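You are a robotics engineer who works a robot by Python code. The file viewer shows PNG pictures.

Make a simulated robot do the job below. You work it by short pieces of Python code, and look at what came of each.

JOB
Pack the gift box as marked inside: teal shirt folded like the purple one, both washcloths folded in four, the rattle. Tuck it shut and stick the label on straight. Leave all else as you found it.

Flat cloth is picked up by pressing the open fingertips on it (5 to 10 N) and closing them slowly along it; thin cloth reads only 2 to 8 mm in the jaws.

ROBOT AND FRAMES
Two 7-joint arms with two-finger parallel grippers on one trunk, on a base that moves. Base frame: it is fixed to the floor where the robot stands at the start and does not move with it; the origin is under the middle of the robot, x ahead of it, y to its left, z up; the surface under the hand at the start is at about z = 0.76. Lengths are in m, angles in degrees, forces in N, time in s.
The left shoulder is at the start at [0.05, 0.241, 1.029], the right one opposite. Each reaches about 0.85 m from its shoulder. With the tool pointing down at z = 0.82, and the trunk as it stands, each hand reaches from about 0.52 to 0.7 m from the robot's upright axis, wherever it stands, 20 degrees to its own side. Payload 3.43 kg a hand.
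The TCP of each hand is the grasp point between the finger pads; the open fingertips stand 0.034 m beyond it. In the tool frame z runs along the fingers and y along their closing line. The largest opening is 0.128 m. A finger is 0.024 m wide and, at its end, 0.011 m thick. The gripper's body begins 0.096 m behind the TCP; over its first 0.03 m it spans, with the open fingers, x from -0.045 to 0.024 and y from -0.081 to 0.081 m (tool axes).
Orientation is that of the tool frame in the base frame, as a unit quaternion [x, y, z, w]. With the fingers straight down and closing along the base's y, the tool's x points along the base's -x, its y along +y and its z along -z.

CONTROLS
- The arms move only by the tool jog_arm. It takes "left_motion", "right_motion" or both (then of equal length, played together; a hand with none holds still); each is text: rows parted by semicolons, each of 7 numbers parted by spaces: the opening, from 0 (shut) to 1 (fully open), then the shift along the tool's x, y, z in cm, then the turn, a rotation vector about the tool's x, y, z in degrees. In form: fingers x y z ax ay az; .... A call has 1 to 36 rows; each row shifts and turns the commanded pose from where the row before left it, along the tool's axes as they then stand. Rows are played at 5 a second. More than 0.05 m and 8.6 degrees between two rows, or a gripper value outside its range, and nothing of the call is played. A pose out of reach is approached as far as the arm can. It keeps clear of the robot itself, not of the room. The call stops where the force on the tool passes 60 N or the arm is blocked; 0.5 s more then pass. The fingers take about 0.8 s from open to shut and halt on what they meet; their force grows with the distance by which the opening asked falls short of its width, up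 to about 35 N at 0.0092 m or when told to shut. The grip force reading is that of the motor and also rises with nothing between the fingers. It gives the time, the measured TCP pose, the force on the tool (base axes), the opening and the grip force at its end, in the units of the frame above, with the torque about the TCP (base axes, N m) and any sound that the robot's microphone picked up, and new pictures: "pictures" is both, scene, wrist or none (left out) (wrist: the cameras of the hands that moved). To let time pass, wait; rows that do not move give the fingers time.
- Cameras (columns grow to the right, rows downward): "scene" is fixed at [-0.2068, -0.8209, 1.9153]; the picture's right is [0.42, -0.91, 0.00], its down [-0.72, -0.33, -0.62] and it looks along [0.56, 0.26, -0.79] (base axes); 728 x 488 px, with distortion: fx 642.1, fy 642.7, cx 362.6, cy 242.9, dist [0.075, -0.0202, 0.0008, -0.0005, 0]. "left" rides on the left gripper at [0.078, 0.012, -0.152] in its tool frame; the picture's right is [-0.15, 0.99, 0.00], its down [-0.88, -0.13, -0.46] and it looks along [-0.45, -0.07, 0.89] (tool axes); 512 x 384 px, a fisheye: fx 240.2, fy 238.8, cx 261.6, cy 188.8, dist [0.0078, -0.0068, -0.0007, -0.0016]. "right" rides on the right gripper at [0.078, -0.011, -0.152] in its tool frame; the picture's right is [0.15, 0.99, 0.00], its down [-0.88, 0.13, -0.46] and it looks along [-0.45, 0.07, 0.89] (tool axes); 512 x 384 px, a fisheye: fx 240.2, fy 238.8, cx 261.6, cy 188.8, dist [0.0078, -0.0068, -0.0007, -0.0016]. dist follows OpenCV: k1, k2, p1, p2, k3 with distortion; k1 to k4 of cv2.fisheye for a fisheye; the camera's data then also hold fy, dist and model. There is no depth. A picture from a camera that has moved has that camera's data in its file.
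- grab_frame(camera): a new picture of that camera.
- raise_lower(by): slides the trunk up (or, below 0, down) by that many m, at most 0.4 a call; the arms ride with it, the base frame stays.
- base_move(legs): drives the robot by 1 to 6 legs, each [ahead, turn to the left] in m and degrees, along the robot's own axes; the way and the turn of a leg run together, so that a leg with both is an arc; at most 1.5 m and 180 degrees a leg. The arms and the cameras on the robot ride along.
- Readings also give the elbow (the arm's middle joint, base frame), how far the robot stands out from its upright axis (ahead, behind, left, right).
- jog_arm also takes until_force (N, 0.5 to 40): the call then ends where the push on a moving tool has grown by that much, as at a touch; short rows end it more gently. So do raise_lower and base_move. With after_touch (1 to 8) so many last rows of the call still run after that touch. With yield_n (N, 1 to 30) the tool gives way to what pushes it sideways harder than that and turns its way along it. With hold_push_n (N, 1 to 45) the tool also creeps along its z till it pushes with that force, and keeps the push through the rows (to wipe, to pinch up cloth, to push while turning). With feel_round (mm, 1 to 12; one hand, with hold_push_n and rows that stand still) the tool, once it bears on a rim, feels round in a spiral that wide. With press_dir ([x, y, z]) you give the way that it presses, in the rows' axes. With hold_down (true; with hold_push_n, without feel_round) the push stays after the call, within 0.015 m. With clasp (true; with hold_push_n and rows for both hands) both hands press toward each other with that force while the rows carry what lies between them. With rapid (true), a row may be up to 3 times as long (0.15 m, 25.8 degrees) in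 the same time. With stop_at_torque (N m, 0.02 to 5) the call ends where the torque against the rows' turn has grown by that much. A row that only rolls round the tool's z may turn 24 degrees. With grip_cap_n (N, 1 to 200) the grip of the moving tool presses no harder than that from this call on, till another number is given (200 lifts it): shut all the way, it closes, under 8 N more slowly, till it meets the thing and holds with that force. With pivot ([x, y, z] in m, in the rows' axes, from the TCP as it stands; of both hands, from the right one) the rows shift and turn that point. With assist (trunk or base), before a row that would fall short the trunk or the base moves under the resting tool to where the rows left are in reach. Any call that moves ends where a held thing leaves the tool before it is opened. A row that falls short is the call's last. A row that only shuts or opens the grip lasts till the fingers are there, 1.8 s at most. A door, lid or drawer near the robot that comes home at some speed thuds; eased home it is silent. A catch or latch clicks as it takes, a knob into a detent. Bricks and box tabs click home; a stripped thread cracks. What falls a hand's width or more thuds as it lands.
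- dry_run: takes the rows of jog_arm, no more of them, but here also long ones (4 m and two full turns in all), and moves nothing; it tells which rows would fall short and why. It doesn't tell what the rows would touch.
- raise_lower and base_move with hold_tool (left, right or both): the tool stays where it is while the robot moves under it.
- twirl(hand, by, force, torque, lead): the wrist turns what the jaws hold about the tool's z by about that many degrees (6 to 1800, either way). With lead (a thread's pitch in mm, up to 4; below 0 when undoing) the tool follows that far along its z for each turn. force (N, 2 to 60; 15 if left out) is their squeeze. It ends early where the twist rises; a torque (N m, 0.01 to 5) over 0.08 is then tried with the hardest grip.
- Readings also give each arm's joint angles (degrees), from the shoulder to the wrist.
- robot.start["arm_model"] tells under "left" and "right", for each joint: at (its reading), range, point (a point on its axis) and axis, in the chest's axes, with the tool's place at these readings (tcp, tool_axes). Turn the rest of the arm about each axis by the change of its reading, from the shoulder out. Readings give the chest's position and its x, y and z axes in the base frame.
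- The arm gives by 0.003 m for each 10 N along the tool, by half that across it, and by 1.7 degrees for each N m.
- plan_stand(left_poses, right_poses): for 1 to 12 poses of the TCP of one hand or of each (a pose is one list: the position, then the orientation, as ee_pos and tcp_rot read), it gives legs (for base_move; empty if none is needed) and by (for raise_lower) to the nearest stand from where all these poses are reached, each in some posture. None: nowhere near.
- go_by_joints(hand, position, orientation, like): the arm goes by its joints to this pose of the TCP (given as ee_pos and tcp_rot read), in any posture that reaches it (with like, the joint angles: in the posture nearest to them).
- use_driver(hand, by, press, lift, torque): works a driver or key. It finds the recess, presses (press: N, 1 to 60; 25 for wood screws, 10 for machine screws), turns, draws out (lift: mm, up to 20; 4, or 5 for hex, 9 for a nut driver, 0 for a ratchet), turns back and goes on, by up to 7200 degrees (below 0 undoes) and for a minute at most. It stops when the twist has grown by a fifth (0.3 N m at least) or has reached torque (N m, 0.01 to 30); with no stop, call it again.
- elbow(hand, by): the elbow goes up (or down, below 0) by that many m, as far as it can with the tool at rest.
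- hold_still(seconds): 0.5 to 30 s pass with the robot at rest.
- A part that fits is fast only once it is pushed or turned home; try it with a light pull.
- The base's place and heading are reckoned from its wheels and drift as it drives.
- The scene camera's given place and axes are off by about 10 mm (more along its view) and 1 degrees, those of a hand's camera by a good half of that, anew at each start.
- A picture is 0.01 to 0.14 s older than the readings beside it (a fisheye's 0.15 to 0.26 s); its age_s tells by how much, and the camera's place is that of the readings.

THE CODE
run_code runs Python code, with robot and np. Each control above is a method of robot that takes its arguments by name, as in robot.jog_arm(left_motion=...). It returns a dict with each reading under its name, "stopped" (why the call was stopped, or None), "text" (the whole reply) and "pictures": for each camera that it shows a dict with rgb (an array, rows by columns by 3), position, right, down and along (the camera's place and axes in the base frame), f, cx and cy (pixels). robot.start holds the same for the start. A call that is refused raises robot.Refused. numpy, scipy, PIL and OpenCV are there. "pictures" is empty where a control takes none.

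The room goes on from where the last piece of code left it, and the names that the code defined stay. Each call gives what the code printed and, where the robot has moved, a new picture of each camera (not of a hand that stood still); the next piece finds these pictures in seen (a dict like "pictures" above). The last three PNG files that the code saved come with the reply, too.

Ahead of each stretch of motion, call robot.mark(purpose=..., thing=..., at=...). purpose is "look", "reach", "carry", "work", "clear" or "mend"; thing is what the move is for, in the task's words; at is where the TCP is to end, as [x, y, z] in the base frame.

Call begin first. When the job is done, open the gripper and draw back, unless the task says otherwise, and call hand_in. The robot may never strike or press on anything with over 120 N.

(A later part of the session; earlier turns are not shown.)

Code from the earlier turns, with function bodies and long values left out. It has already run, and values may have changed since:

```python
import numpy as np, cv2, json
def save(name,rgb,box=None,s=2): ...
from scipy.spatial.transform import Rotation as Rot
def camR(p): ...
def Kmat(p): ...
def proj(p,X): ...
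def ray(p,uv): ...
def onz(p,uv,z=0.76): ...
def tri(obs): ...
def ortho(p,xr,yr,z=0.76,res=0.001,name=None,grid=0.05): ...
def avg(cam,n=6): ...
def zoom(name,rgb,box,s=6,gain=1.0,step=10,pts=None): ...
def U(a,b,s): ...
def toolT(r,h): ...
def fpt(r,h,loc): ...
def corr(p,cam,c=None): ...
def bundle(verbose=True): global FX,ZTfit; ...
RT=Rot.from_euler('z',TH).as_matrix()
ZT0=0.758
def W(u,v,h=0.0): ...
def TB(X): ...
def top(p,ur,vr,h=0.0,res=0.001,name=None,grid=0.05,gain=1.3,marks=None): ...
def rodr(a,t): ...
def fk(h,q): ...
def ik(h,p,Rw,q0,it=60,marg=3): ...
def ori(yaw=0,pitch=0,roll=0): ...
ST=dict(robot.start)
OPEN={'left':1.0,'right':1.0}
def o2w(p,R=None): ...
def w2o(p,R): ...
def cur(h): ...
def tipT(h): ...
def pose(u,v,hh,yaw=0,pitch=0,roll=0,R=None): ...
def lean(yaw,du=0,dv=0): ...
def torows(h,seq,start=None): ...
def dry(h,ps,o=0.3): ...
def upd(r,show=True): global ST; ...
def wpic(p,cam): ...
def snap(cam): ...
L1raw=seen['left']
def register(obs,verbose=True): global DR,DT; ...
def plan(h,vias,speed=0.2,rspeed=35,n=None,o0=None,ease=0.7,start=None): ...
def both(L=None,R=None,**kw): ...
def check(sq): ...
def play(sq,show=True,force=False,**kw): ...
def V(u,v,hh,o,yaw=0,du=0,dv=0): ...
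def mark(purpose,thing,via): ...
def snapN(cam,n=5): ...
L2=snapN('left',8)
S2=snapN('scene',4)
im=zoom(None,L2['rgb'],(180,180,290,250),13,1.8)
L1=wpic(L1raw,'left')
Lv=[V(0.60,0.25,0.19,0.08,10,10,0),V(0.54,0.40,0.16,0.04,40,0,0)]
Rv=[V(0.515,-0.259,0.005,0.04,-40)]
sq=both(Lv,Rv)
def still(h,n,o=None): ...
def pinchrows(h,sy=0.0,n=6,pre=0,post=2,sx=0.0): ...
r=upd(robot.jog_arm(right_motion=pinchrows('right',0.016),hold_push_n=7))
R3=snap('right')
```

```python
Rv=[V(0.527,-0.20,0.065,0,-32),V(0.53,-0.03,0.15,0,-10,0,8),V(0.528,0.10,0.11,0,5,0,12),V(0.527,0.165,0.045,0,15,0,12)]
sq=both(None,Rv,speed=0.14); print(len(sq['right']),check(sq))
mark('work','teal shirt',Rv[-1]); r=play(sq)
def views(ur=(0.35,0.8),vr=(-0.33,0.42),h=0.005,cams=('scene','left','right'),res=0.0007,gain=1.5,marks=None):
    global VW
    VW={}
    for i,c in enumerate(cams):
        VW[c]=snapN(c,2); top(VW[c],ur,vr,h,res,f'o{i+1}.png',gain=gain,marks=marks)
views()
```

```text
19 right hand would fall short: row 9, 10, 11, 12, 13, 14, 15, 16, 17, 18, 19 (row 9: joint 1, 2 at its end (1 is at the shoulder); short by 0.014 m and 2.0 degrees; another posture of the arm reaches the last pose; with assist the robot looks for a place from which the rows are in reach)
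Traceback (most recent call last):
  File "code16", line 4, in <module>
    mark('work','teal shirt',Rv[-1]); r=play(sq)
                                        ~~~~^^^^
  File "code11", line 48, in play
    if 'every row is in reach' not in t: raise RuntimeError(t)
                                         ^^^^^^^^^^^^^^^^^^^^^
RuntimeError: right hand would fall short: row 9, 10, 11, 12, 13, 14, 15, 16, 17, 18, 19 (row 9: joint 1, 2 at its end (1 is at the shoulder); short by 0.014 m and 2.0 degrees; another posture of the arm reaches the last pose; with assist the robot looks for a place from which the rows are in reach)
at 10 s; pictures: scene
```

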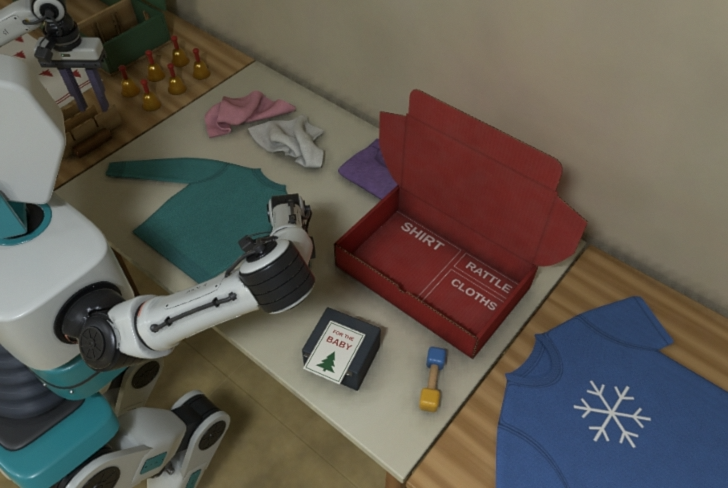

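```python
def chest():
    return np.array(ST['chest position']),np.array(ST['chest axes']).T
def toch(p,R):
    p,R=w2o(p,R); c,C=chest(); return C.T@(p-c),C.T@R
def fkT(h,q):
    P,R,pts,axs=fk(h,q); c,C=chest(); p,R=o2w(c+C@P,C@R)
    return TB(p+0.034*R[:,2])[0],RT.T@R,TB(np.array([o2w(c+C@x) for x in pts]))
def ikT(h,via,q0): return ik(h,*toch(via[0],via[1]),q0,100)
print(fkT('right',ST['right_joint angles'])[0],tipT('right'))
A=V(0.47,-0.30,0.16,0.04,-40); B=V(0.50,-0.27,0.15,0.04,-40)
qa,e=ikT('right',A,ST['right_joint angles']); print(qa.round(),e)
for q0 in ([110,50,-87,100,100,-100,73],[130,50,-120,110,110,-80,80],[100,50,-70,110,100,-110,70]):
    qb,e=ikT('right',B,q0); print(qb.round(),e)
    for s in np.linspace(0,1,7):
        t,R,pts=fkT('right',qa+(qb-qa)*s); print('   ',t.round(3),R[:,2].round(2),pts[3].round(2))
```

```text
[ 0.52629448 -0.24826998  0.00440513] [ 0.52492645 -0.24753445  0.00430088]
[-13. 125.  29. 118. 126. -85.  79.] 8.530941316162797e-06
[ 112.   62.  -87.  114.  109. -106.   94.] 9.440951473289496e-06
    [ 0.47 -0.3   0.16] [ 0. -0. -1.] [ 0.23 -0.48  0.45]
    [ 0.456 -0.356  0.164] [ 0.06  0.09 -0.99] [ 0.17 -0.51  0.4 ]
    [ 0.448 -0.367  0.146] [ 0.08  0.23 -0.97] [ 0.15 -0.53  0.34]
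    [ 0.455 -0.344  0.127] [ 0.06  0.33 -0.94] [ 0.17 -0.54  0.29]
    [ 0.469 -0.306  0.121] [ 0.01  0.35 -0.94] [ 0.22 -0.53  0.26]
    [ 0.485 -0.275  0.128] [-0.03  0.24 -0.97] [ 0.28 -0.52  0.28]
    [ 0.5  -0.27  0.15] [ 0. -0. -1.] [ 0.32 -0.49  0.33]
[ 139.   59. -121.  114.  117.  -93.   89.] 0.00015759231269506517
    [ 0.47 -0.3   0.16] [ 0. -0. -1.] [ 0.23 -0.48  0.45]
    [ 0.456 -0.354  0.161] [ 0.08  0.15 -0.99] [ 0.16 -0.51  0.4 ]
    [ 0.454 -0.351  0.139] [ 0.11  0.33 -0.94] [ 0.14 -0.53  0.33]
    [ 0.467 -0.307  0.123] [ 0.07  0.46 -0.88] [ 0.18 -0.54  0.28]
    [ 0.479 -0.257  0.121] [-0.01  0.46 -0.89] [ 0.24 -0.53  0.28]
    [ 0.489 -0.237  0.127] [-0.05  0.29 -0.96] [ 0.28 -0.51  0.32]
    [ 0.5  -0.27  0.15] [ 0.  0. -1.] [ 0.29 -0.48  0.4 ]
[  99.   61.  -72.  114.  105. -112.   96.] 1.9972370110925487e-05
    [ 0.47 -0.3   0.16] [ 0. -0. -1.] [ 0.23 -0.48  0.45]
    [ 0.456 -0.355  0.164] [ 0.05  0.08 -1.  ] [ 0.17 -0.51  0.4 ]
    [ 0.446 -0.37   0.148] [ 0.07  0.19 -0.98] [ 0.16 -0.53  0.34]
    [ 0.451 -0.354  0.129] [ 0.05  0.28 -0.96] [ 0.17 -0.54  0.29]
    [ 0.465 -0.32   0.121] [ 0.    0.3  -0.95] [ 0.22 -0.53  0.26]
    [ 0.482 -0.287  0.127] [-0.03  0.21 -0.98] [ 0.28 -0.52  0.26]
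    [ 0.5  -0.27  0.15] [ 0. -0. -1.] [ 0.33 -0.49  0.3 ]
at 10 s; pictures: none, as the robot has not moved
```

```python
def slack(t): return min(0.292-np.linalg.norm(t-[0.725,-0.03,0]),0.236-np.linalg.norm(t-[0.56,-0.03,0]))
for A in (V(0.53,-0.17,0.10,0,-30,10,15),V(0.54,-0.14,0.11,0,-25,20,25),V(0.54,-0.13,0.11,0,-25,25,32)):
  qa,e=ikT('right',A,ST['right_joint angles']); print('A',qa.round(),e, check(both(None,[A],speed=0.14))[:80])
  for B in (V(0.54,-0.03,0.15,0,-10,10,15),V(0.54,0.03,0.14,0,-5,10,20)):
    for q0 in ([110,50,-87,100,100,-100,73],):
        qb,e=ikT('right',B,q0); print(' B',qb.round(),e)
        tr=[fkT('right',qa+(qb-qa)*s) for s in np.linspace(0,1,9)]
        for t,R,pts in tr: print('     ',t.round(3),R[:,2].round(2),round(slack(t),3))
```

```text
A [-33. 130.  39. 123. 120. -55.  81.] 2.0390662702804812e-05 every row is in reach
 B [106.  34. -83. 112. 102. -83.  90.] 7.145059971821168e-05
      [ 0.53 -0.17  0.1 ] [ 0.17  0.26 -0.95] 0.032
      [ 0.55  -0.254  0.131] [ 0.3   0.26 -0.92] -0.023
      [ 0.551 -0.297  0.138] [ 0.37  0.33 -0.87] -0.065
      [ 0.554 -0.292  0.132] [ 0.39  0.45 -0.8 ] -0.058
      [ 0.562 -0.246  0.127] [ 0.35  0.57 -0.74] -0.015
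      [ 0.566 -0.176  0.133] [ 0.25  0.65 -0.71] 0.038
      [ 0.558 -0.103  0.144] [ 0.14  0.64 -0.76] 0.06
      [ 0.544 -0.049  0.149] [ 0.1   0.51 -0.86] 0.057
      [ 0.54 -0.03  0.15] [ 0.17  0.26 -0.95] 0.054
 B [104.  28. -83. 110.  99. -77.  89.] 3.923999980573724e-06
      [ 0.53 -0.17  0.1 ] [ 0.17  0.26 -0.95] 0.032
      [ 0.554 -0.254  0.13 ] [ 0.31  0.27 -0.91] -0.023
      [ 0.559 -0.296  0.136] [ 0.4   0.35 -0.85] -0.063
      [ 0.567 -0.287  0.128] [ 0.42  0.48 -0.77] -0.051
      [ 0.579 -0.233  0.124] [ 0.37  0.61 -0.7 ] -0.002
      [ 0.584 -0.151  0.132] [ 0.27  0.7  -0.66] 0.056
      [ 0.572 -0.065  0.145] [ 0.15  0.7  -0.7 ] 0.079
      [0.551 0.001 0.148] [ 0.09  0.58 -0.81] 0.061
      [0.54 0.03 0.14] [ 0.17  0.34 -0.92] 0.052
A [-31. 123.  37. 130. 110. -42.  82.] 5.311167621006571e-05 every row is in reach
 B [106.  34. -83. 112. 102. -83.  90.] 7.145059971821168e-05
      [ 0.54 -0.14  0.11] [ 0.33  0.41 -0.85] 0.05
      [ 0.564 -0.219  0.135] [ 0.45  0.38 -0.81] 0.003
      [ 0.57  -0.259  0.143] [ 0.5   0.41 -0.76] -0.034
      [ 0.574 -0.253  0.14 ] [ 0.49  0.5  -0.71] -0.028
      [ 0.577 -0.21   0.139] [ 0.42  0.61 -0.67] 0.009
      [ 0.574 -0.145  0.144] [ 0.3   0.68 -0.67] 0.051
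      [ 0.561 -0.081  0.151] [ 0.18  0.66 -0.73] 0.063
      [ 0.544 -0.038  0.152] [ 0.12  0.52 -0.85] 0.056
      [ 0.54 -0.03  0.15] [ 0.17  0.26 -0.95] 0.054
 B [104.  28. -83. 110.  99. -77.  89.] 3.923999980573724e-06
      [ 0.54 -0.14  0.11] [ 0.33  0.41 -0.85] 0.05
      [ 0.568 -0.219  0.136] [ 0.46  0.39 -0.8 ] 0.003
      [ 0.578 -0.257  0.143] [ 0.52  0.43 -0.74] -0.033
      [ 0.586 -0.247  0.139] [ 0.51  0.53 -0.67] -0.023
      [ 0.593 -0.195  0.138] [ 0.44  0.65 -0.62] 0.018
      [ 0.59  -0.119  0.146] [ 0.31  0.73 -0.61] 0.063
      [ 0.572 -0.042  0.154] [ 0.18  0.72 -0.67] 0.075
      [0.549 0.013 0.151] [ 0.11  0.59 -0.8 ] 0.056
      [0.54 0.03 0.14] [ 0.17  0.34 -0.92] 0.052
A [-30. 116.  33. 135. 102. -34.  84.] 0.0002444641527189027 every row is in reach
 B [106.  34. -83. 112. 102. -83.  90.] 7.145059971821168e-05
      [ 0.54 -0.13  0.11] [ 0.4   0.51 -0.76] 0.055
      [ 0.566 -0.2    0.129] [ 0.51  0.46 -0.73] 0.022
      [ 0.576 -0.233  0.136] [ 0.55  0.48 -0.69] -0.008
      [ 0.581 -0.223  0.135] [ 0.52  0.55 -0.65] -0.001
      [ 0.583 -0.18   0.137] [ 0.44  0.64 -0.63] 0.031
      [ 0.576 -0.12   0.144] [ 0.31  0.7  -0.64] 0.065
      [ 0.56  -0.064  0.15 ] [ 0.19  0.67 -0.72] 0.066
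      [ 0.543 -0.03   0.15 ] [ 0.12  0.52 -0.84] 0.056
      [ 0.54 -0.03  0.15] [ 0.17  0.26 -0.95] 0.054
 B [104.  28. -83. 110.  99. -77.  89.] 3.923999980573724e-06
      [ 0.54 -0.13  0.11] [ 0.4   0.51 -0.76] 0.055
      [ 0.57 -0.2   0.13] [ 0.52  0.47 -0.72] 0.021
      [ 0.583 -0.231  0.137] [ 0.56  0.49 -0.66] -0.008
      [ 0.592 -0.217  0.136] [ 0.54  0.58 -0.61] 0.003
      [ 0.596 -0.165  0.139] [ 0.46  0.68 -0.57] 0.039
      [ 0.59  -0.094  0.148] [ 0.32  0.75 -0.58] 0.073
      [ 0.569 -0.025  0.154] [ 0.18  0.73 -0.66] 0.073
      [0.546 0.021 0.15 ] [ 0.11  0.6  -0.8 ] 0.053
      [0.54 0.03 0.14] [ 0.17  0.34 -0.92] 0.052
at 10 s; pictures: scene
```

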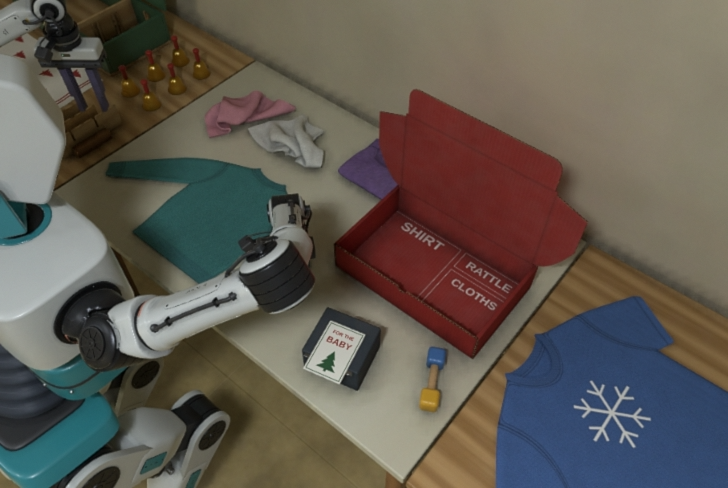

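```python
Bv=V(0.505,-0.268,0.13,0.04,-40)
mark('mend','teal shirt',Bv)
# open while shifting back out, then rise
p0,R0=cur('right')
sq={'right':[(p0+R0@np.array([0,-0.016*i/3,0.0005]),R0,0.04/0.128*i/3) for i in (1,2,3)]}
sq['right']+= [sq['right'][-1]]
sq['right']+=plan('right',[V(0.51,-0.263,0.05,0.04,-40),V(0.48,-0.28,0.15,0.04,-40,5,8)],start=sq['right'][-1][:2],o0=0.04/0.128)
r=play(sq)
def gbj(h,via,like):
    p,R=w2o(via[0],via[1]); q,e=ikT(h,via,like); print('like',q.round(),e)
    return upd(robot.go_by_joints(hand=h,position=p.round(4).tolist(),orientation=Rot.from_matrix(R).as_quat().round(5).tolist(),like=q.round(1).tolist()))
r=gbj('right',Bv,[110,55,-87,110,105,-105,90])
R3=snap('right'); _=top(R3,(0.35,0.8),(-0.4,0.25),0.003,0.0006,'o1.png',marks=[(0.515,-0.259)])
```

```text
t 12.4 stopped None
  left tip [0.5407 0.3997 0.1581] open 0.0396 grip 0.0 F [-0.4, -0.1, 0.2] q [110.5, 68.3, -87.0, 98.8, -78.4, 110.3, -107.3]
  right tip [ 0.481  -0.2793  0.1459] open 0.04 grip 0.1 F [-0.3, 0.4, 0.0] q [-13.4, 116.6, 30.0, 121.4, 122.1, -79.5, 80.6]
  {"right joints allow a turn about the tool's z of": [110.0, -260.0]}
   right err mm [ 0.9  0.9 -4. ] deg 0.41 rows 10
like [ 109.   62.  -87.  115.  106. -104.   94.] 2.7841739823338347e-05
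t 16.8 stopped None
  left tip [0.5407 0.3995 0.1581] open 0.0396 grip 0.0 F [-0.1, 0.1, -0.7] q [110.8, 68.3, -87.3, 98.8, -78.3, 110.3, -107.3]
  right tip [ 0.5069 -0.2682  0.1306] open 0.04 grip 0.0 F [0.3, 0.1, 0.6] q [105.4, 62.4, -83.4, 114.5, 105.3, -105.1, 94.4]
at 17 s; pictures: scene, right, o1.png
```

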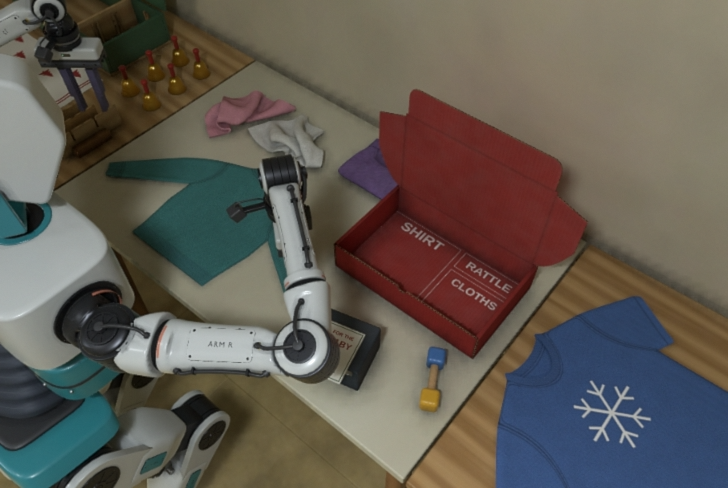

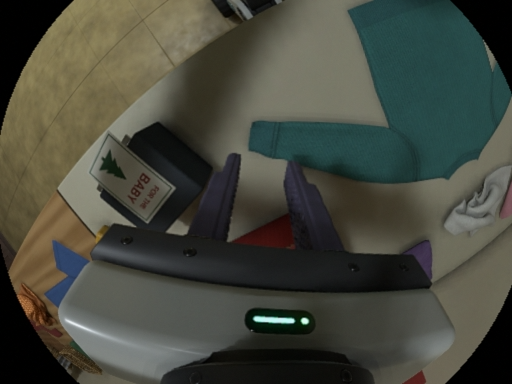

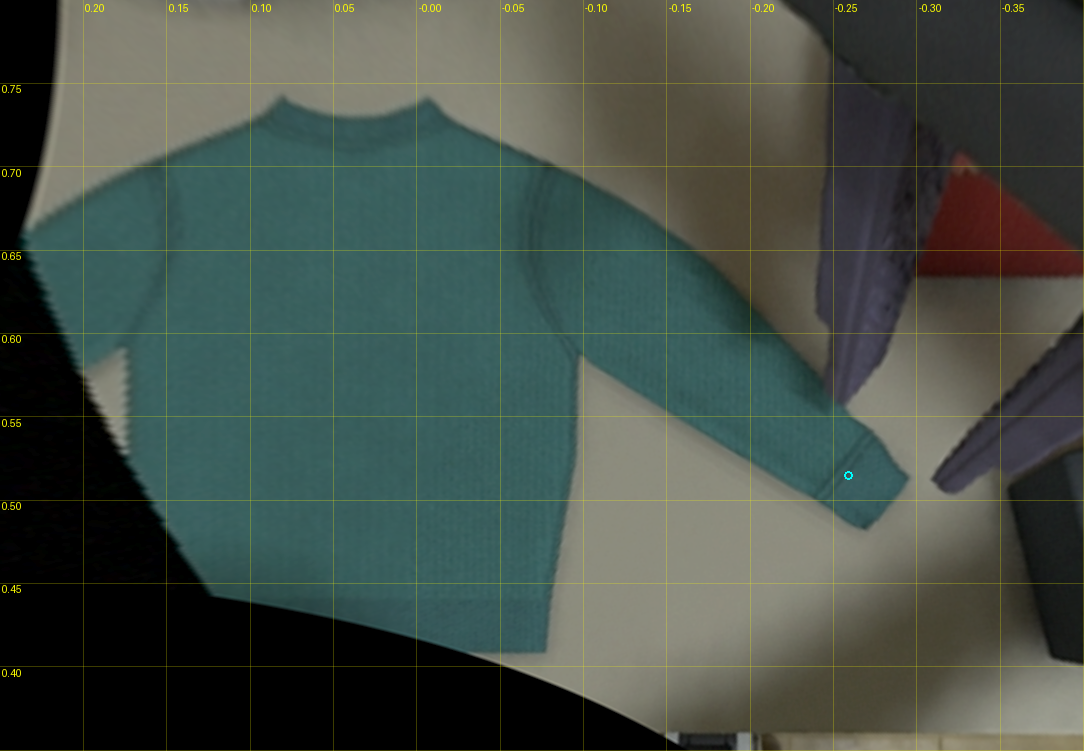

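```python
def views(ur=(0.35,0.8),vr=(-0.33,0.42),h=0.005,cams=('scene','left','right'),res=0.0007,gain=1.5,marks=None):
    global VW
    VW={}
    for i,c in enumerate(cams):
        VW[c]=snapN(c,2); top(VW[c],ur,vr,h,res,f'o{i+1}.png',gain=gain,marks=marks)
def dryv(L=None,R=None):
    d={}
    n=max(len(L or []),len(R or []))
    for h,v in(('left',L),('right',R)):
        if v: d[h]=list(v)+[v[-1]]*(n-len(v))
    return check(d)
G=V(0.516,-0.258,0.0055,0.04,-40)
FL=[V(0.527,-0.20,0.065,0,-32),V(0.53,-0.03,0.15,0,-10,0,8),V(0.528,0.10,0.11,0,5,0,12),V(0.527,0.165,0.045,0,15,0,12)]
t=dryv(None,[G]+FL+[V(0.49,0.09,0.06,0,-30),V(0.46,0.03,0.02,0,-80)]); print(t)
assert 'every row' in t
RAW={'R3':seen['right']}
mark('reach','teal shirt',G); r=play(both(None,[G],speed=0.15))
r=upd(robot.jog_arm(right_motion=pinchrows('right',0.016,pre=2),hold_push_n=7)); OPEN['right']=0
assert ST['right_opening']>0.0015
mark('work','teal shirt',FL[-1]); r=play(both(None,FL,speed=0.14))
views()
```

```text
every row is in reach
t 18.3 stopped None
  left tip [0.5407 0.3994 0.1583] open 0.0396 grip 0.2 F [-0.2, -0.5, -0.2] q [111.3, 67.9, -87.0, 98.3, -78.1, 110.9, -107.3]
  right tip [ 0.5143 -0.2584  0.0061] open 0.04 grip 0.1 F [0.0, 0.6, 0.4] q [94.9, 62.4, -93.9, 117.8, 92.4, -89.7, 95.1]
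  {"right joints allow a turn about the tool's z of": [70.0, -260.0]}
   right err mm [-1.5 -0.3  0.6] deg 0.5 rows 6
t 20.5 stopped None
  left tip [0.5403 0.3997 0.1583] open 0.0396 grip 0.2 F [-0.3, -0.6, 0.7] q [111.3, 67.9, -87.0, 98.3, -78.1, 110.9, -107.3]
  right tip [ 0.5242 -0.247   0.0046] open 0.0036 grip 34.9 F [-2.3, -0.8, 5.9] q [94.4, 59.5, -93.6, 115.9, 91.9, -89.4, 96.4]
  {'left_mean force': [-0.06, -0.22, -0.35], 'right_mean force': [-1.98, -0.41, 6.75], "right joints allow a turn about the tool's z of": [70.0, -260.0]}
t 24.7 stopped None
  left tip [0.5408 0.3995 0.1583] open 0.0396 grip 0.0 F [-0.5, 0.4, 0.2] q [111.4, 67.8, -87.0, 98.2, -78.0, 111.1, -107.3]
  right tip [0.5241 0.1658 0.0404] open 0.0036 grip 35.0 F [0.3, 0.1, -0.1] q [94.5, -3.7, -87.9, 80.6, 95.6, -80.4, 68.9]
  {"right joints allow a turn about the tool's z of": [100.0, -240.0]}
   right err mm [-2.7  0.7 -4.7] deg 0.29 rows 19
at 25 s; pictures: scene, right, o1.png, o2.png, o3.png
```

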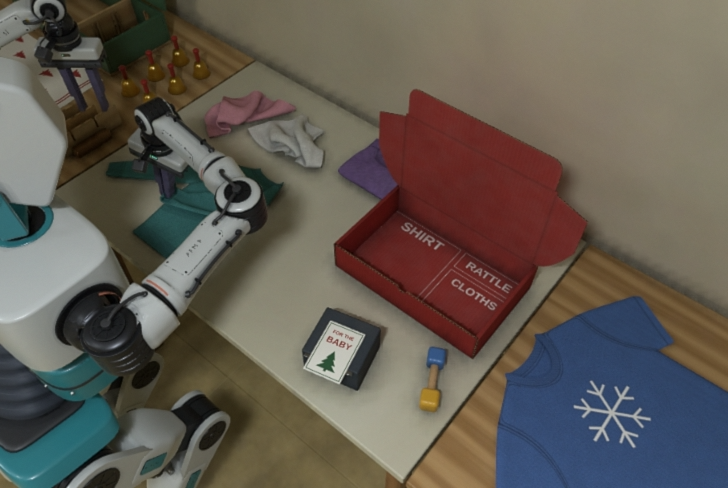

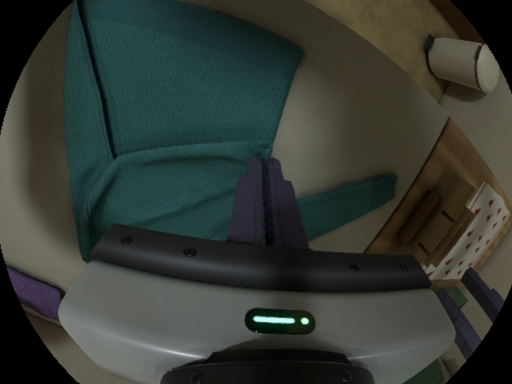

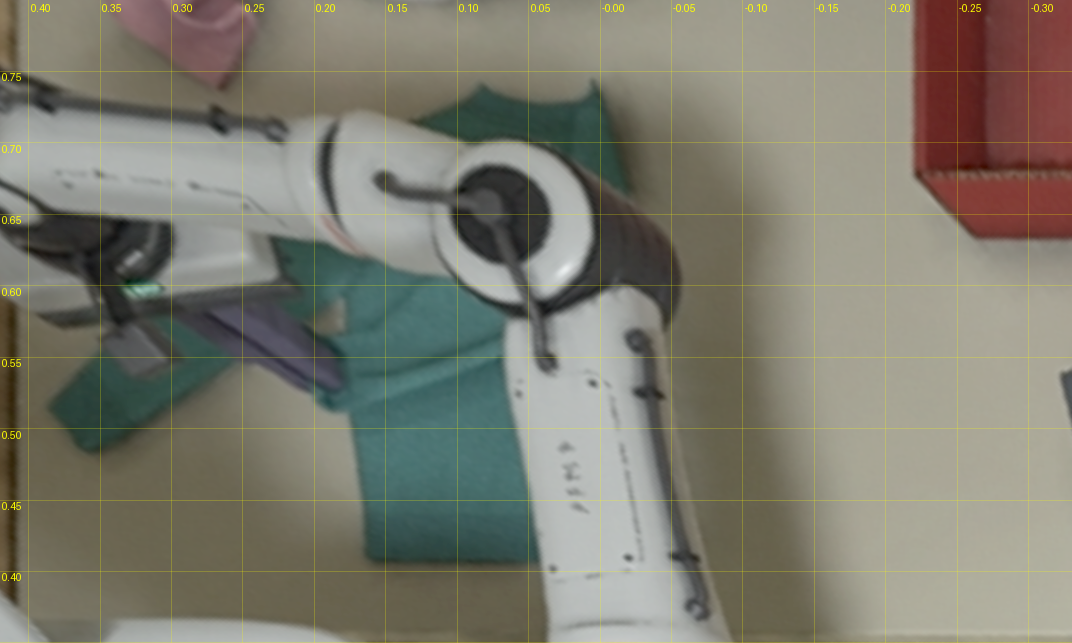

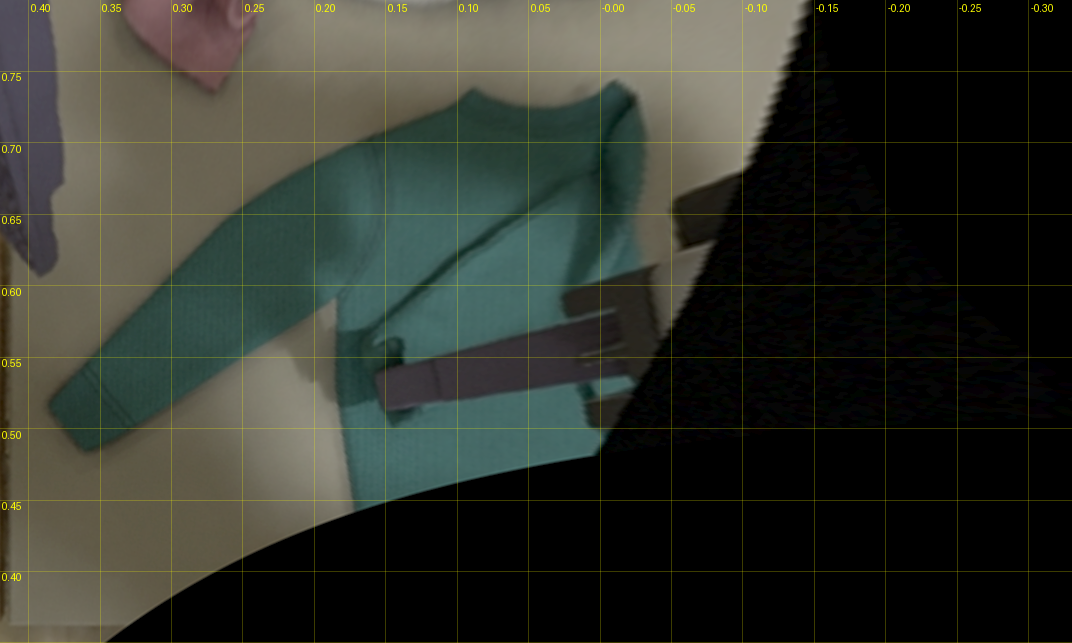

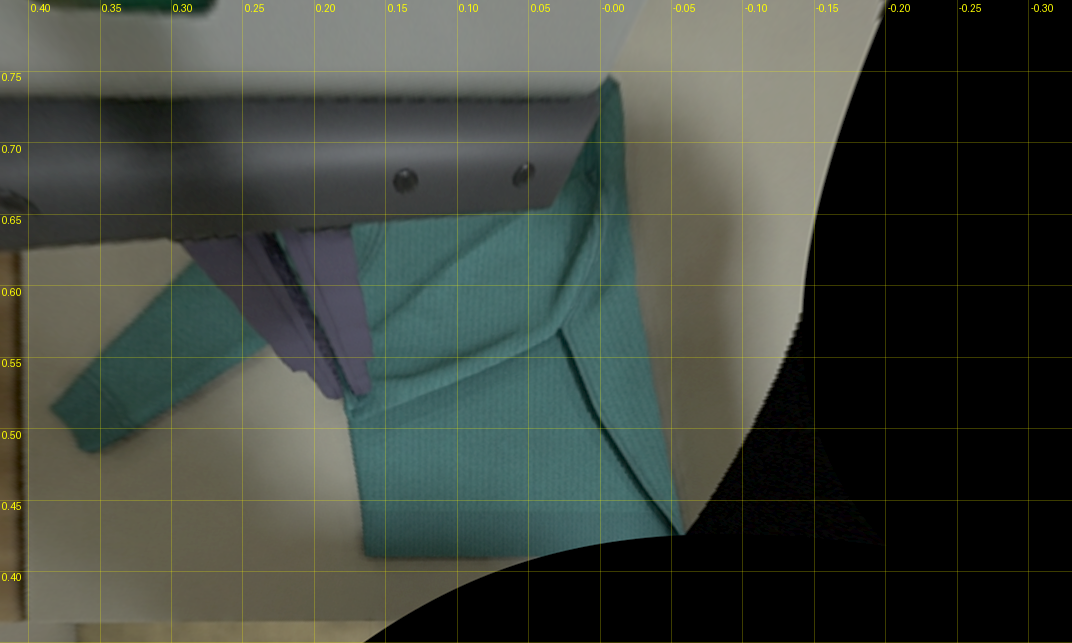

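```python
CMD={'left':None,'right':None}
def startp(h):
    c=CMD[h]
    if c is not None:
        p,R=cur(h)
        if np.linalg.norm(p-c[0])<0.006 and np.degrees(Rot.from_matrix(R.T@c[1]).magnitude())<1.5: return c
    return cur(h)
def torows(h,seq,start=None):
    p,R=startp(h) if start is None else start; out=[]
    for P,Q,o in seq:
        d=R.T@(P-p)*100; a=np.degrees(Rot.from_matrix(R.T@Q).as_rotvec())
        out.append(f'{min(1,max(0,o)):.4f} '+' '.join(f'{x:.3f}' for x in np.r_[d,a])); p,R=P,Q
    return '; '.join(out)
BF=[V(0.508,0.115,0.058,0,-20,0,6),V(0.483,0.066,0.04,0,-58,0,2),V(0.472,0.045,0.014,0,-78)]
sq=both(None,BF,speed=0.12,rspeed=40); mark('work','teal shirt',BF[-1]); r=play(sq)
views(cams=('left','right'))
```

```text
t 27.9 stopped None
  left tip [0.5406 0.3996 0.1581] open 0.0396 grip 0.1 F [-0.2, -0.4, -0.1] q [111.2, 68.0, -87.1, 98.3, -78.1, 110.9, -107.3]
  right tip [0.4733 0.0443 0.0155] open 0.0035 grip 34.8 F [1.1, -0.1, 0.2] q [100.5, 8.4, -96.6, 103.7, 99.0, -83.0, 171.5]
  {"right joints allow a turn about the tool's z of": [0.0, -340.0]}
   right err mm [ 1.3 -0.5  1.5] deg 0.43 rows 14
at 28 s; pictures: scene, right, o1.png, o2.png
```

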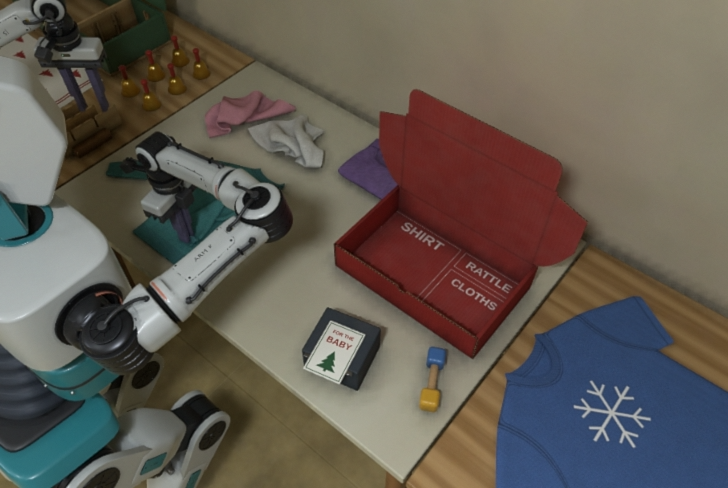

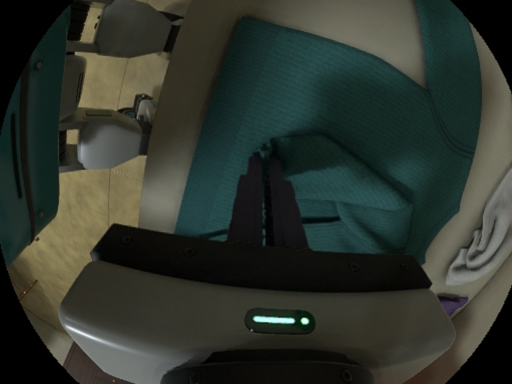

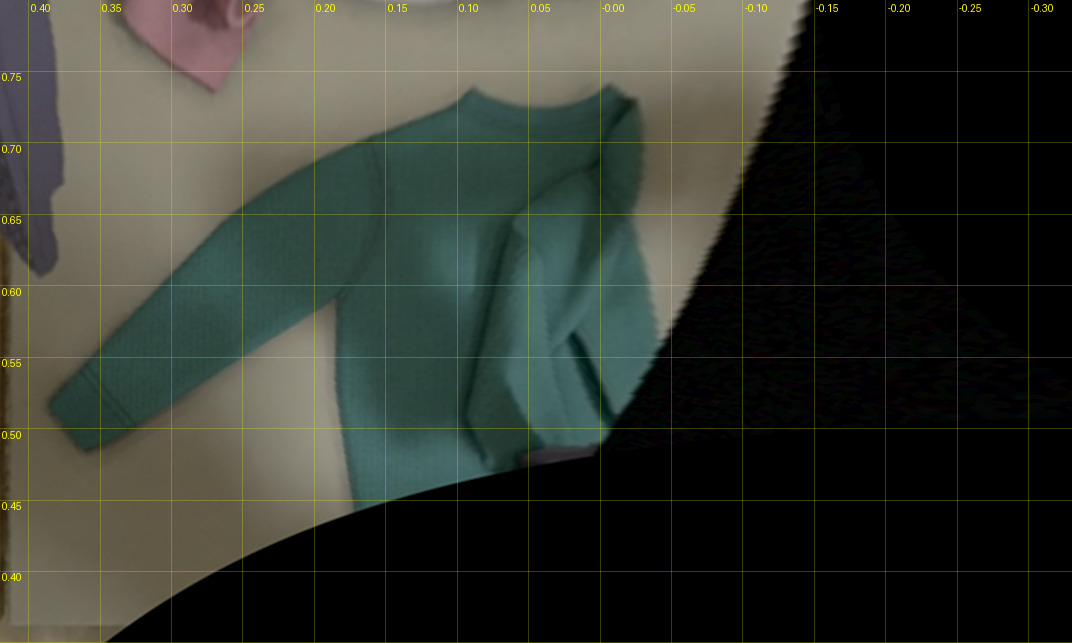

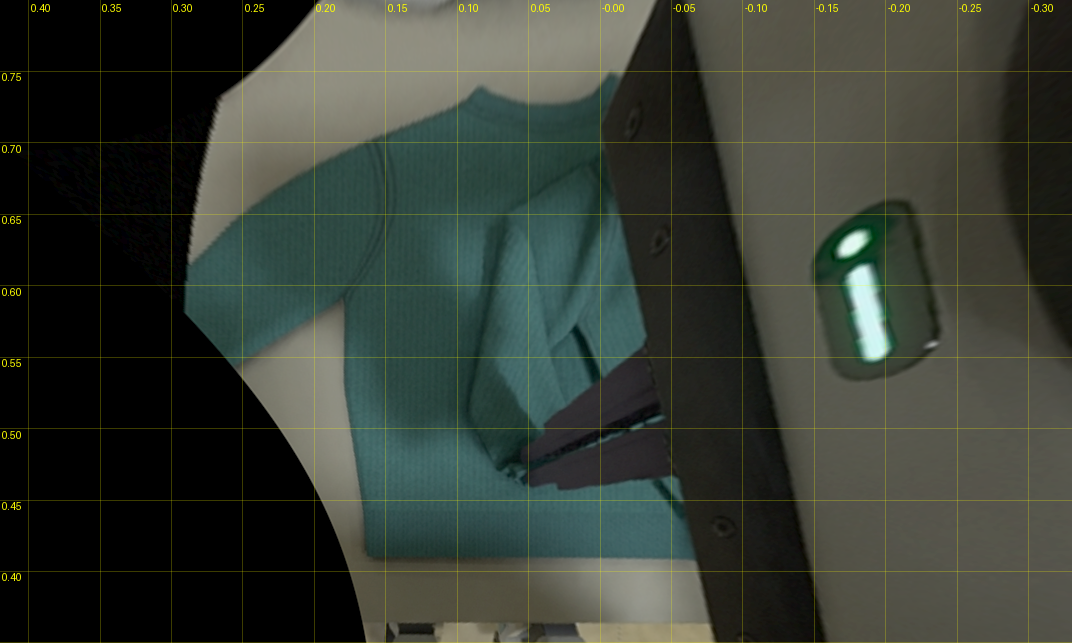

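```python
def play(sq,show=True,force=False,**kw):
    N=len(next(iter(sq.values()))); assert N<=36,N
    if not force:
        t=check(sq)
        if 'every row is in reach' not in t: raise RuntimeError(t)
    r=robot.jog_arm(**{h+'_motion':torows(h,s) for h,s in sq.items()},**kw)
    for h,s in sq.items():
        OPEN[h]=float(s[-1][2])
        CMD[h]=(s[-1][0],s[-1][1]) if (r['stopped'] is None and not any(k in kw for k in('hold_push_n','yield_n','assist'))) else None
    upd(r,False)
    if show:
        print('t',r['time'],'stopped',r['stopped'],{k:v for k,v in r.items() if k not in robot.start and 'joints allow' not in k})
        for h,s in sq.items():
            p,R=cur(h); print('  ',h,'tip',tipT(h).round(4),'open',ST[h+'_opening'],'F',(np.array(ST[h+'_wrist_force'])@RT).round(1),'err mm',((p-s[-1][0])@RT*1000).round(1),'deg',np.degrees(Rot.from_matrix(R.T@s[-1][1]).magnitude()).round(2),'rows',N,'q',np.round(ST[h+'_joint angles']).tolist())
    return r
def release(h,o=0.035,sy=0.0,n=3,up=0.0,wait=1,sx=0.0):
    p0,R0=startp(h); o0=OPEN[h]
    s=[(p0+R0@np.array([sx*i/n,sy*i/n,0])+np.array([0,0,up*i/n]),R0,o0+(o/0.128-o0)*i/n) for i in range(1,n+1)]
    return s+[s[-1]]*wait
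def then(h,s,vias,**kw): return s+plan(h,vias,start=s[-1][:2],o0=s[-1][2],**kw)
CMD['right']=BF[-1][:2]
s=release('right',0.035,-0.014)
Hv=V(0.45,-0.04,0.10,0.04,0)
s=then('right',s,[V(0.455,0.035,0.06,0.036,-66),Hv],rspeed=40)
mark('clear','teal shirt',Hv); r=play({'right':s})
views(ur=(0.37,0.78),vr=(-0.15,0.25),res=0.0004,cams=('left','right'))
```

```text
t 31.6 stopped None {}
   right tip [ 0.4507 -0.0399  0.1013] open 0.0399 F [0.4 0.4 0.3] err mm [0.6 0.2 1.3] deg 0.28 rows 16 q [108.0, 25.0, -88.0, 117.0, 109.0, -92.0, 92.0]
at 32 s; pictures: scene, right, o1.png, o2.png
```

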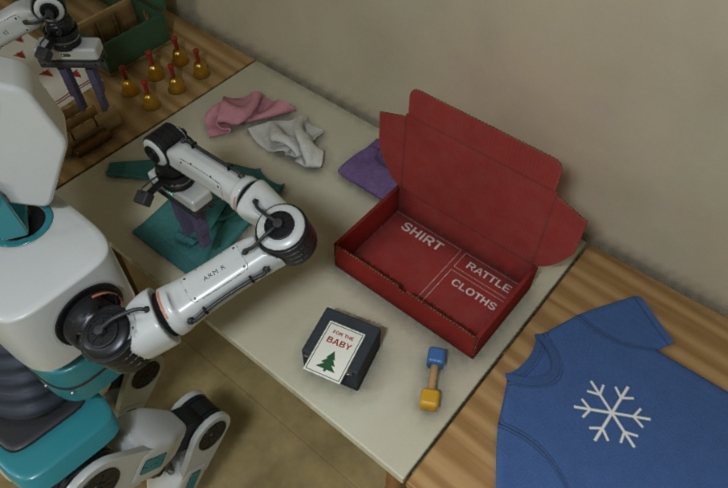

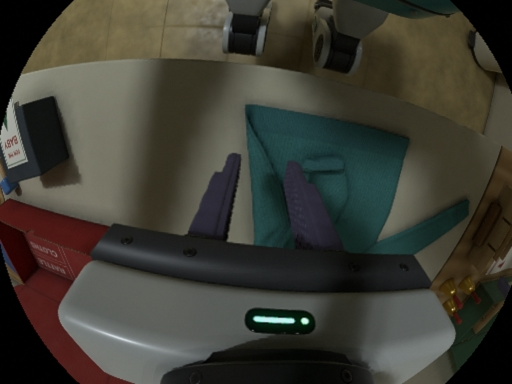

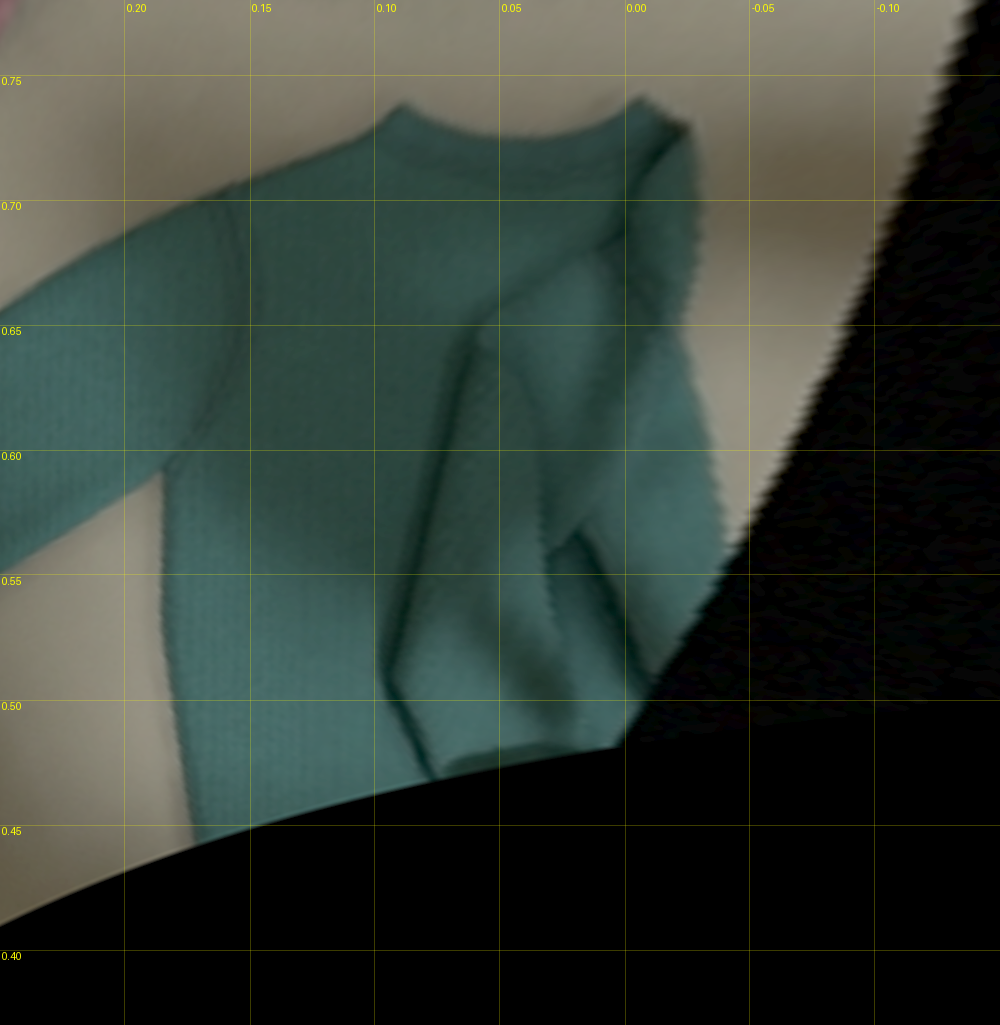

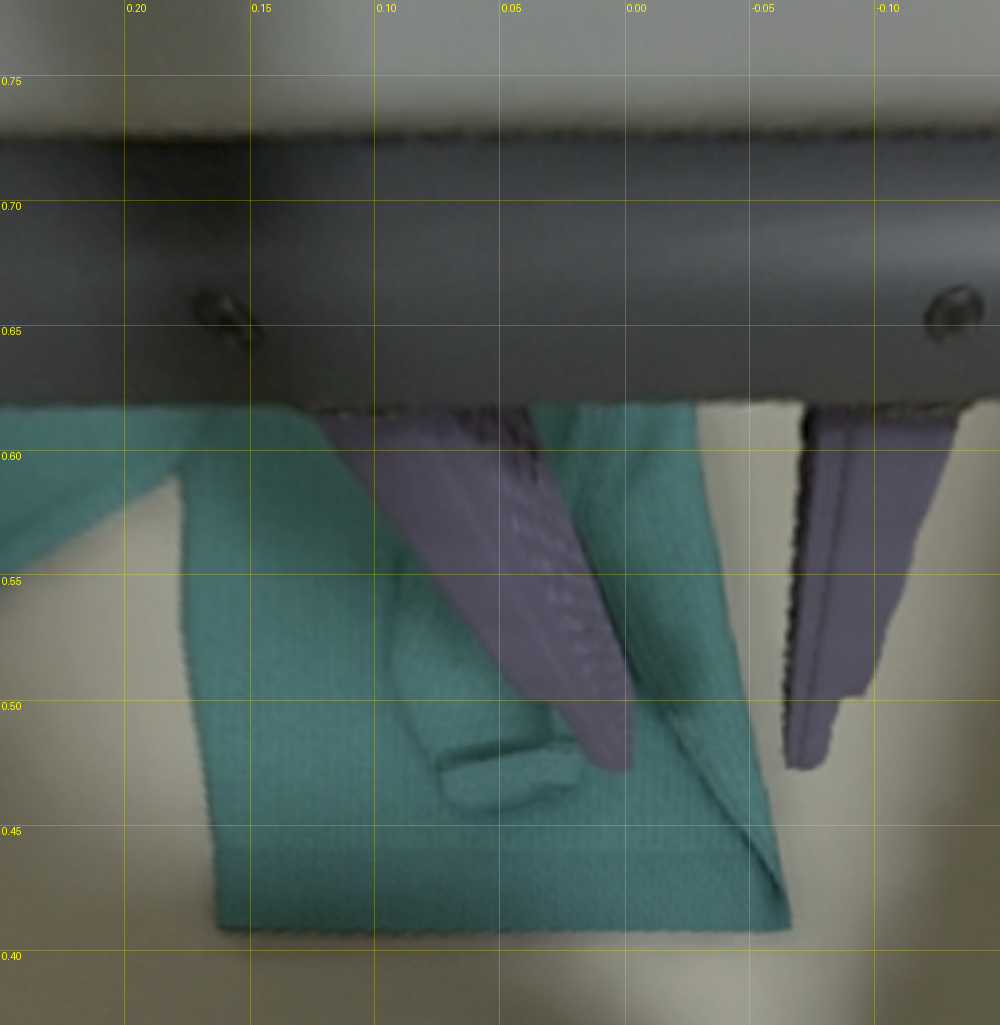

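```python
def pinch(h,sy=0.0,push=7,n=6,pre=2,sx=0.0):
    r=robot.jog_arm(**{h+'_motion':pinchrows(h,sy,n=n,pre=pre,sx=sx)},hold_push_n=push); OPEN[h]=0; upd(r,False)
    p,R=cur(h); CMD[h]=(p+R[:,2]*0.002,R)
    print('pinch',h,'stopped',r['stopped'],'tip',tipT(h).round(4),'open',ST[h+'_opening'],'grip',ST[h+'_grasp_force'],'F',ST[h+'_wrist_force']); return r
G=V(0.424,-0.064,0.0055,0.028,0)
FL=[V(0.424,-0.044,0.018,0,0),V(0.424,-0.026,0.022,0,0),V(0.424,-0.010,0.009,0,0)]
print(dryv(None,[G]+FL))
mark('reach','teal shirt',G); r=play(both(None,[V(0.427,-0.063,0.035,0.028,0),G],speed=0.12))
r=pinch('right',0.011,6,n=5)
R3=snap('right'); _=zoom('z1.png',R3['rgb'],(170,70,400,240),5,1.6,step=0)
```

```text
every row is in reach
t 33.3 stopped None {}
   right tip [ 0.4241 -0.0636  0.0071] open 0.0274 F [ 1.1 -0.4  0.2] err mm [0.  0.5 1.6] deg 0.54 rows 6 q [100.0, 29.0, -97.0, 128.0, 96.0, -83.0, 97.0]
pinch right stopped None tip [ 0.4241 -0.0534  0.0049] open 0.0024 grip 35.3 F [-0.4, -1.8, 8.1]
at 35 s; pictures: scene, right, z1.png
```

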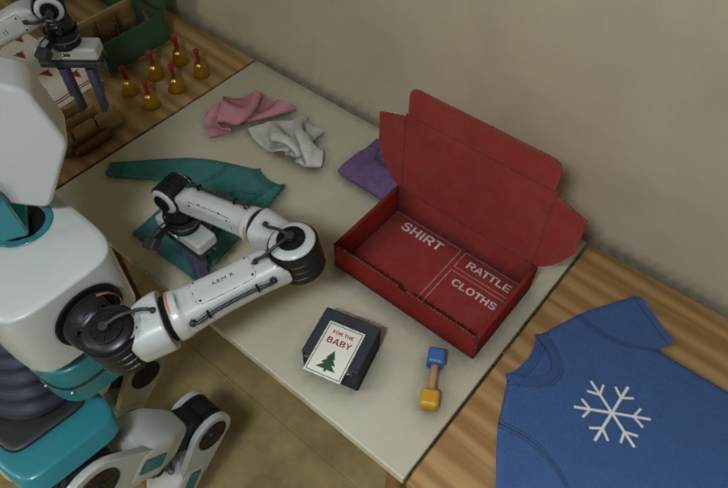

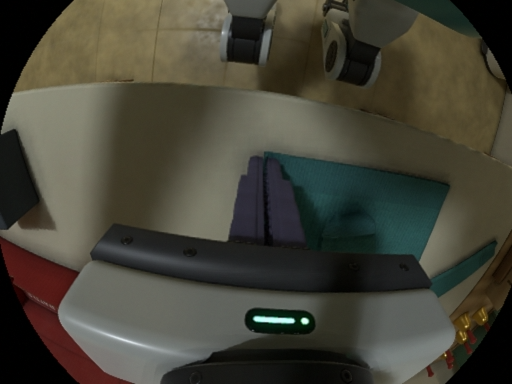

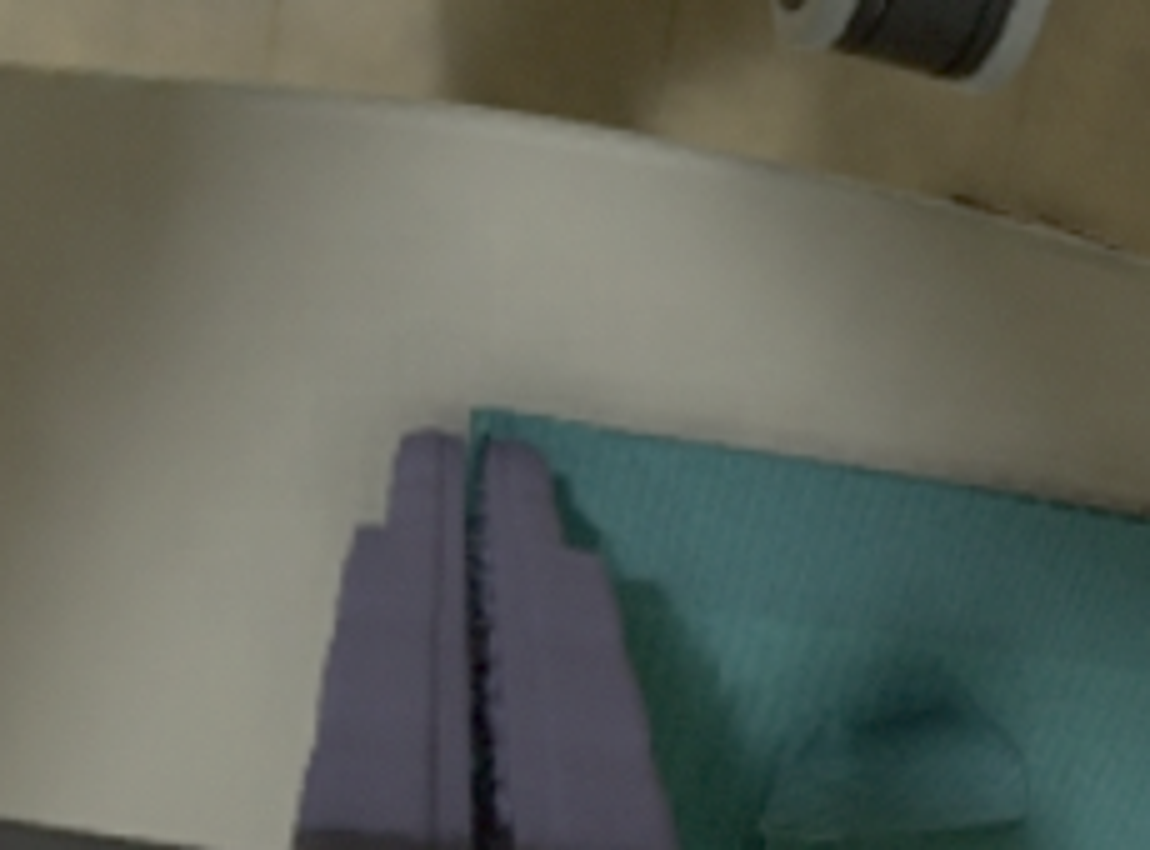

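```python
FL=[V(0.424,-0.044,0.020,0,0),V(0.424,-0.026,0.026,0,0),V(0.424,-0.006,0.011,0,0)]
mark('work','teal shirt',FL[-1]); r=play(both(None,FL,speed=0.06))
views(ur=(0.37,0.78),vr=(-0.15,0.25),res=0.0004,cams=('scene','left','right'))
```

```text
t 37.1 stopped None {}
   right tip [ 0.4238 -0.0059  0.01  ] open 0.0024 F [ 0.2 -0.7  0.7] err mm [-0.3  0.2 -1. ] deg 0.2 rows 7 q [100.0, 18.0, -96.0, 120.0, 97.0, -83.0, 102.0]
at 37 s; pictures: scene, right, o1.png, o2.png, o3.png
```

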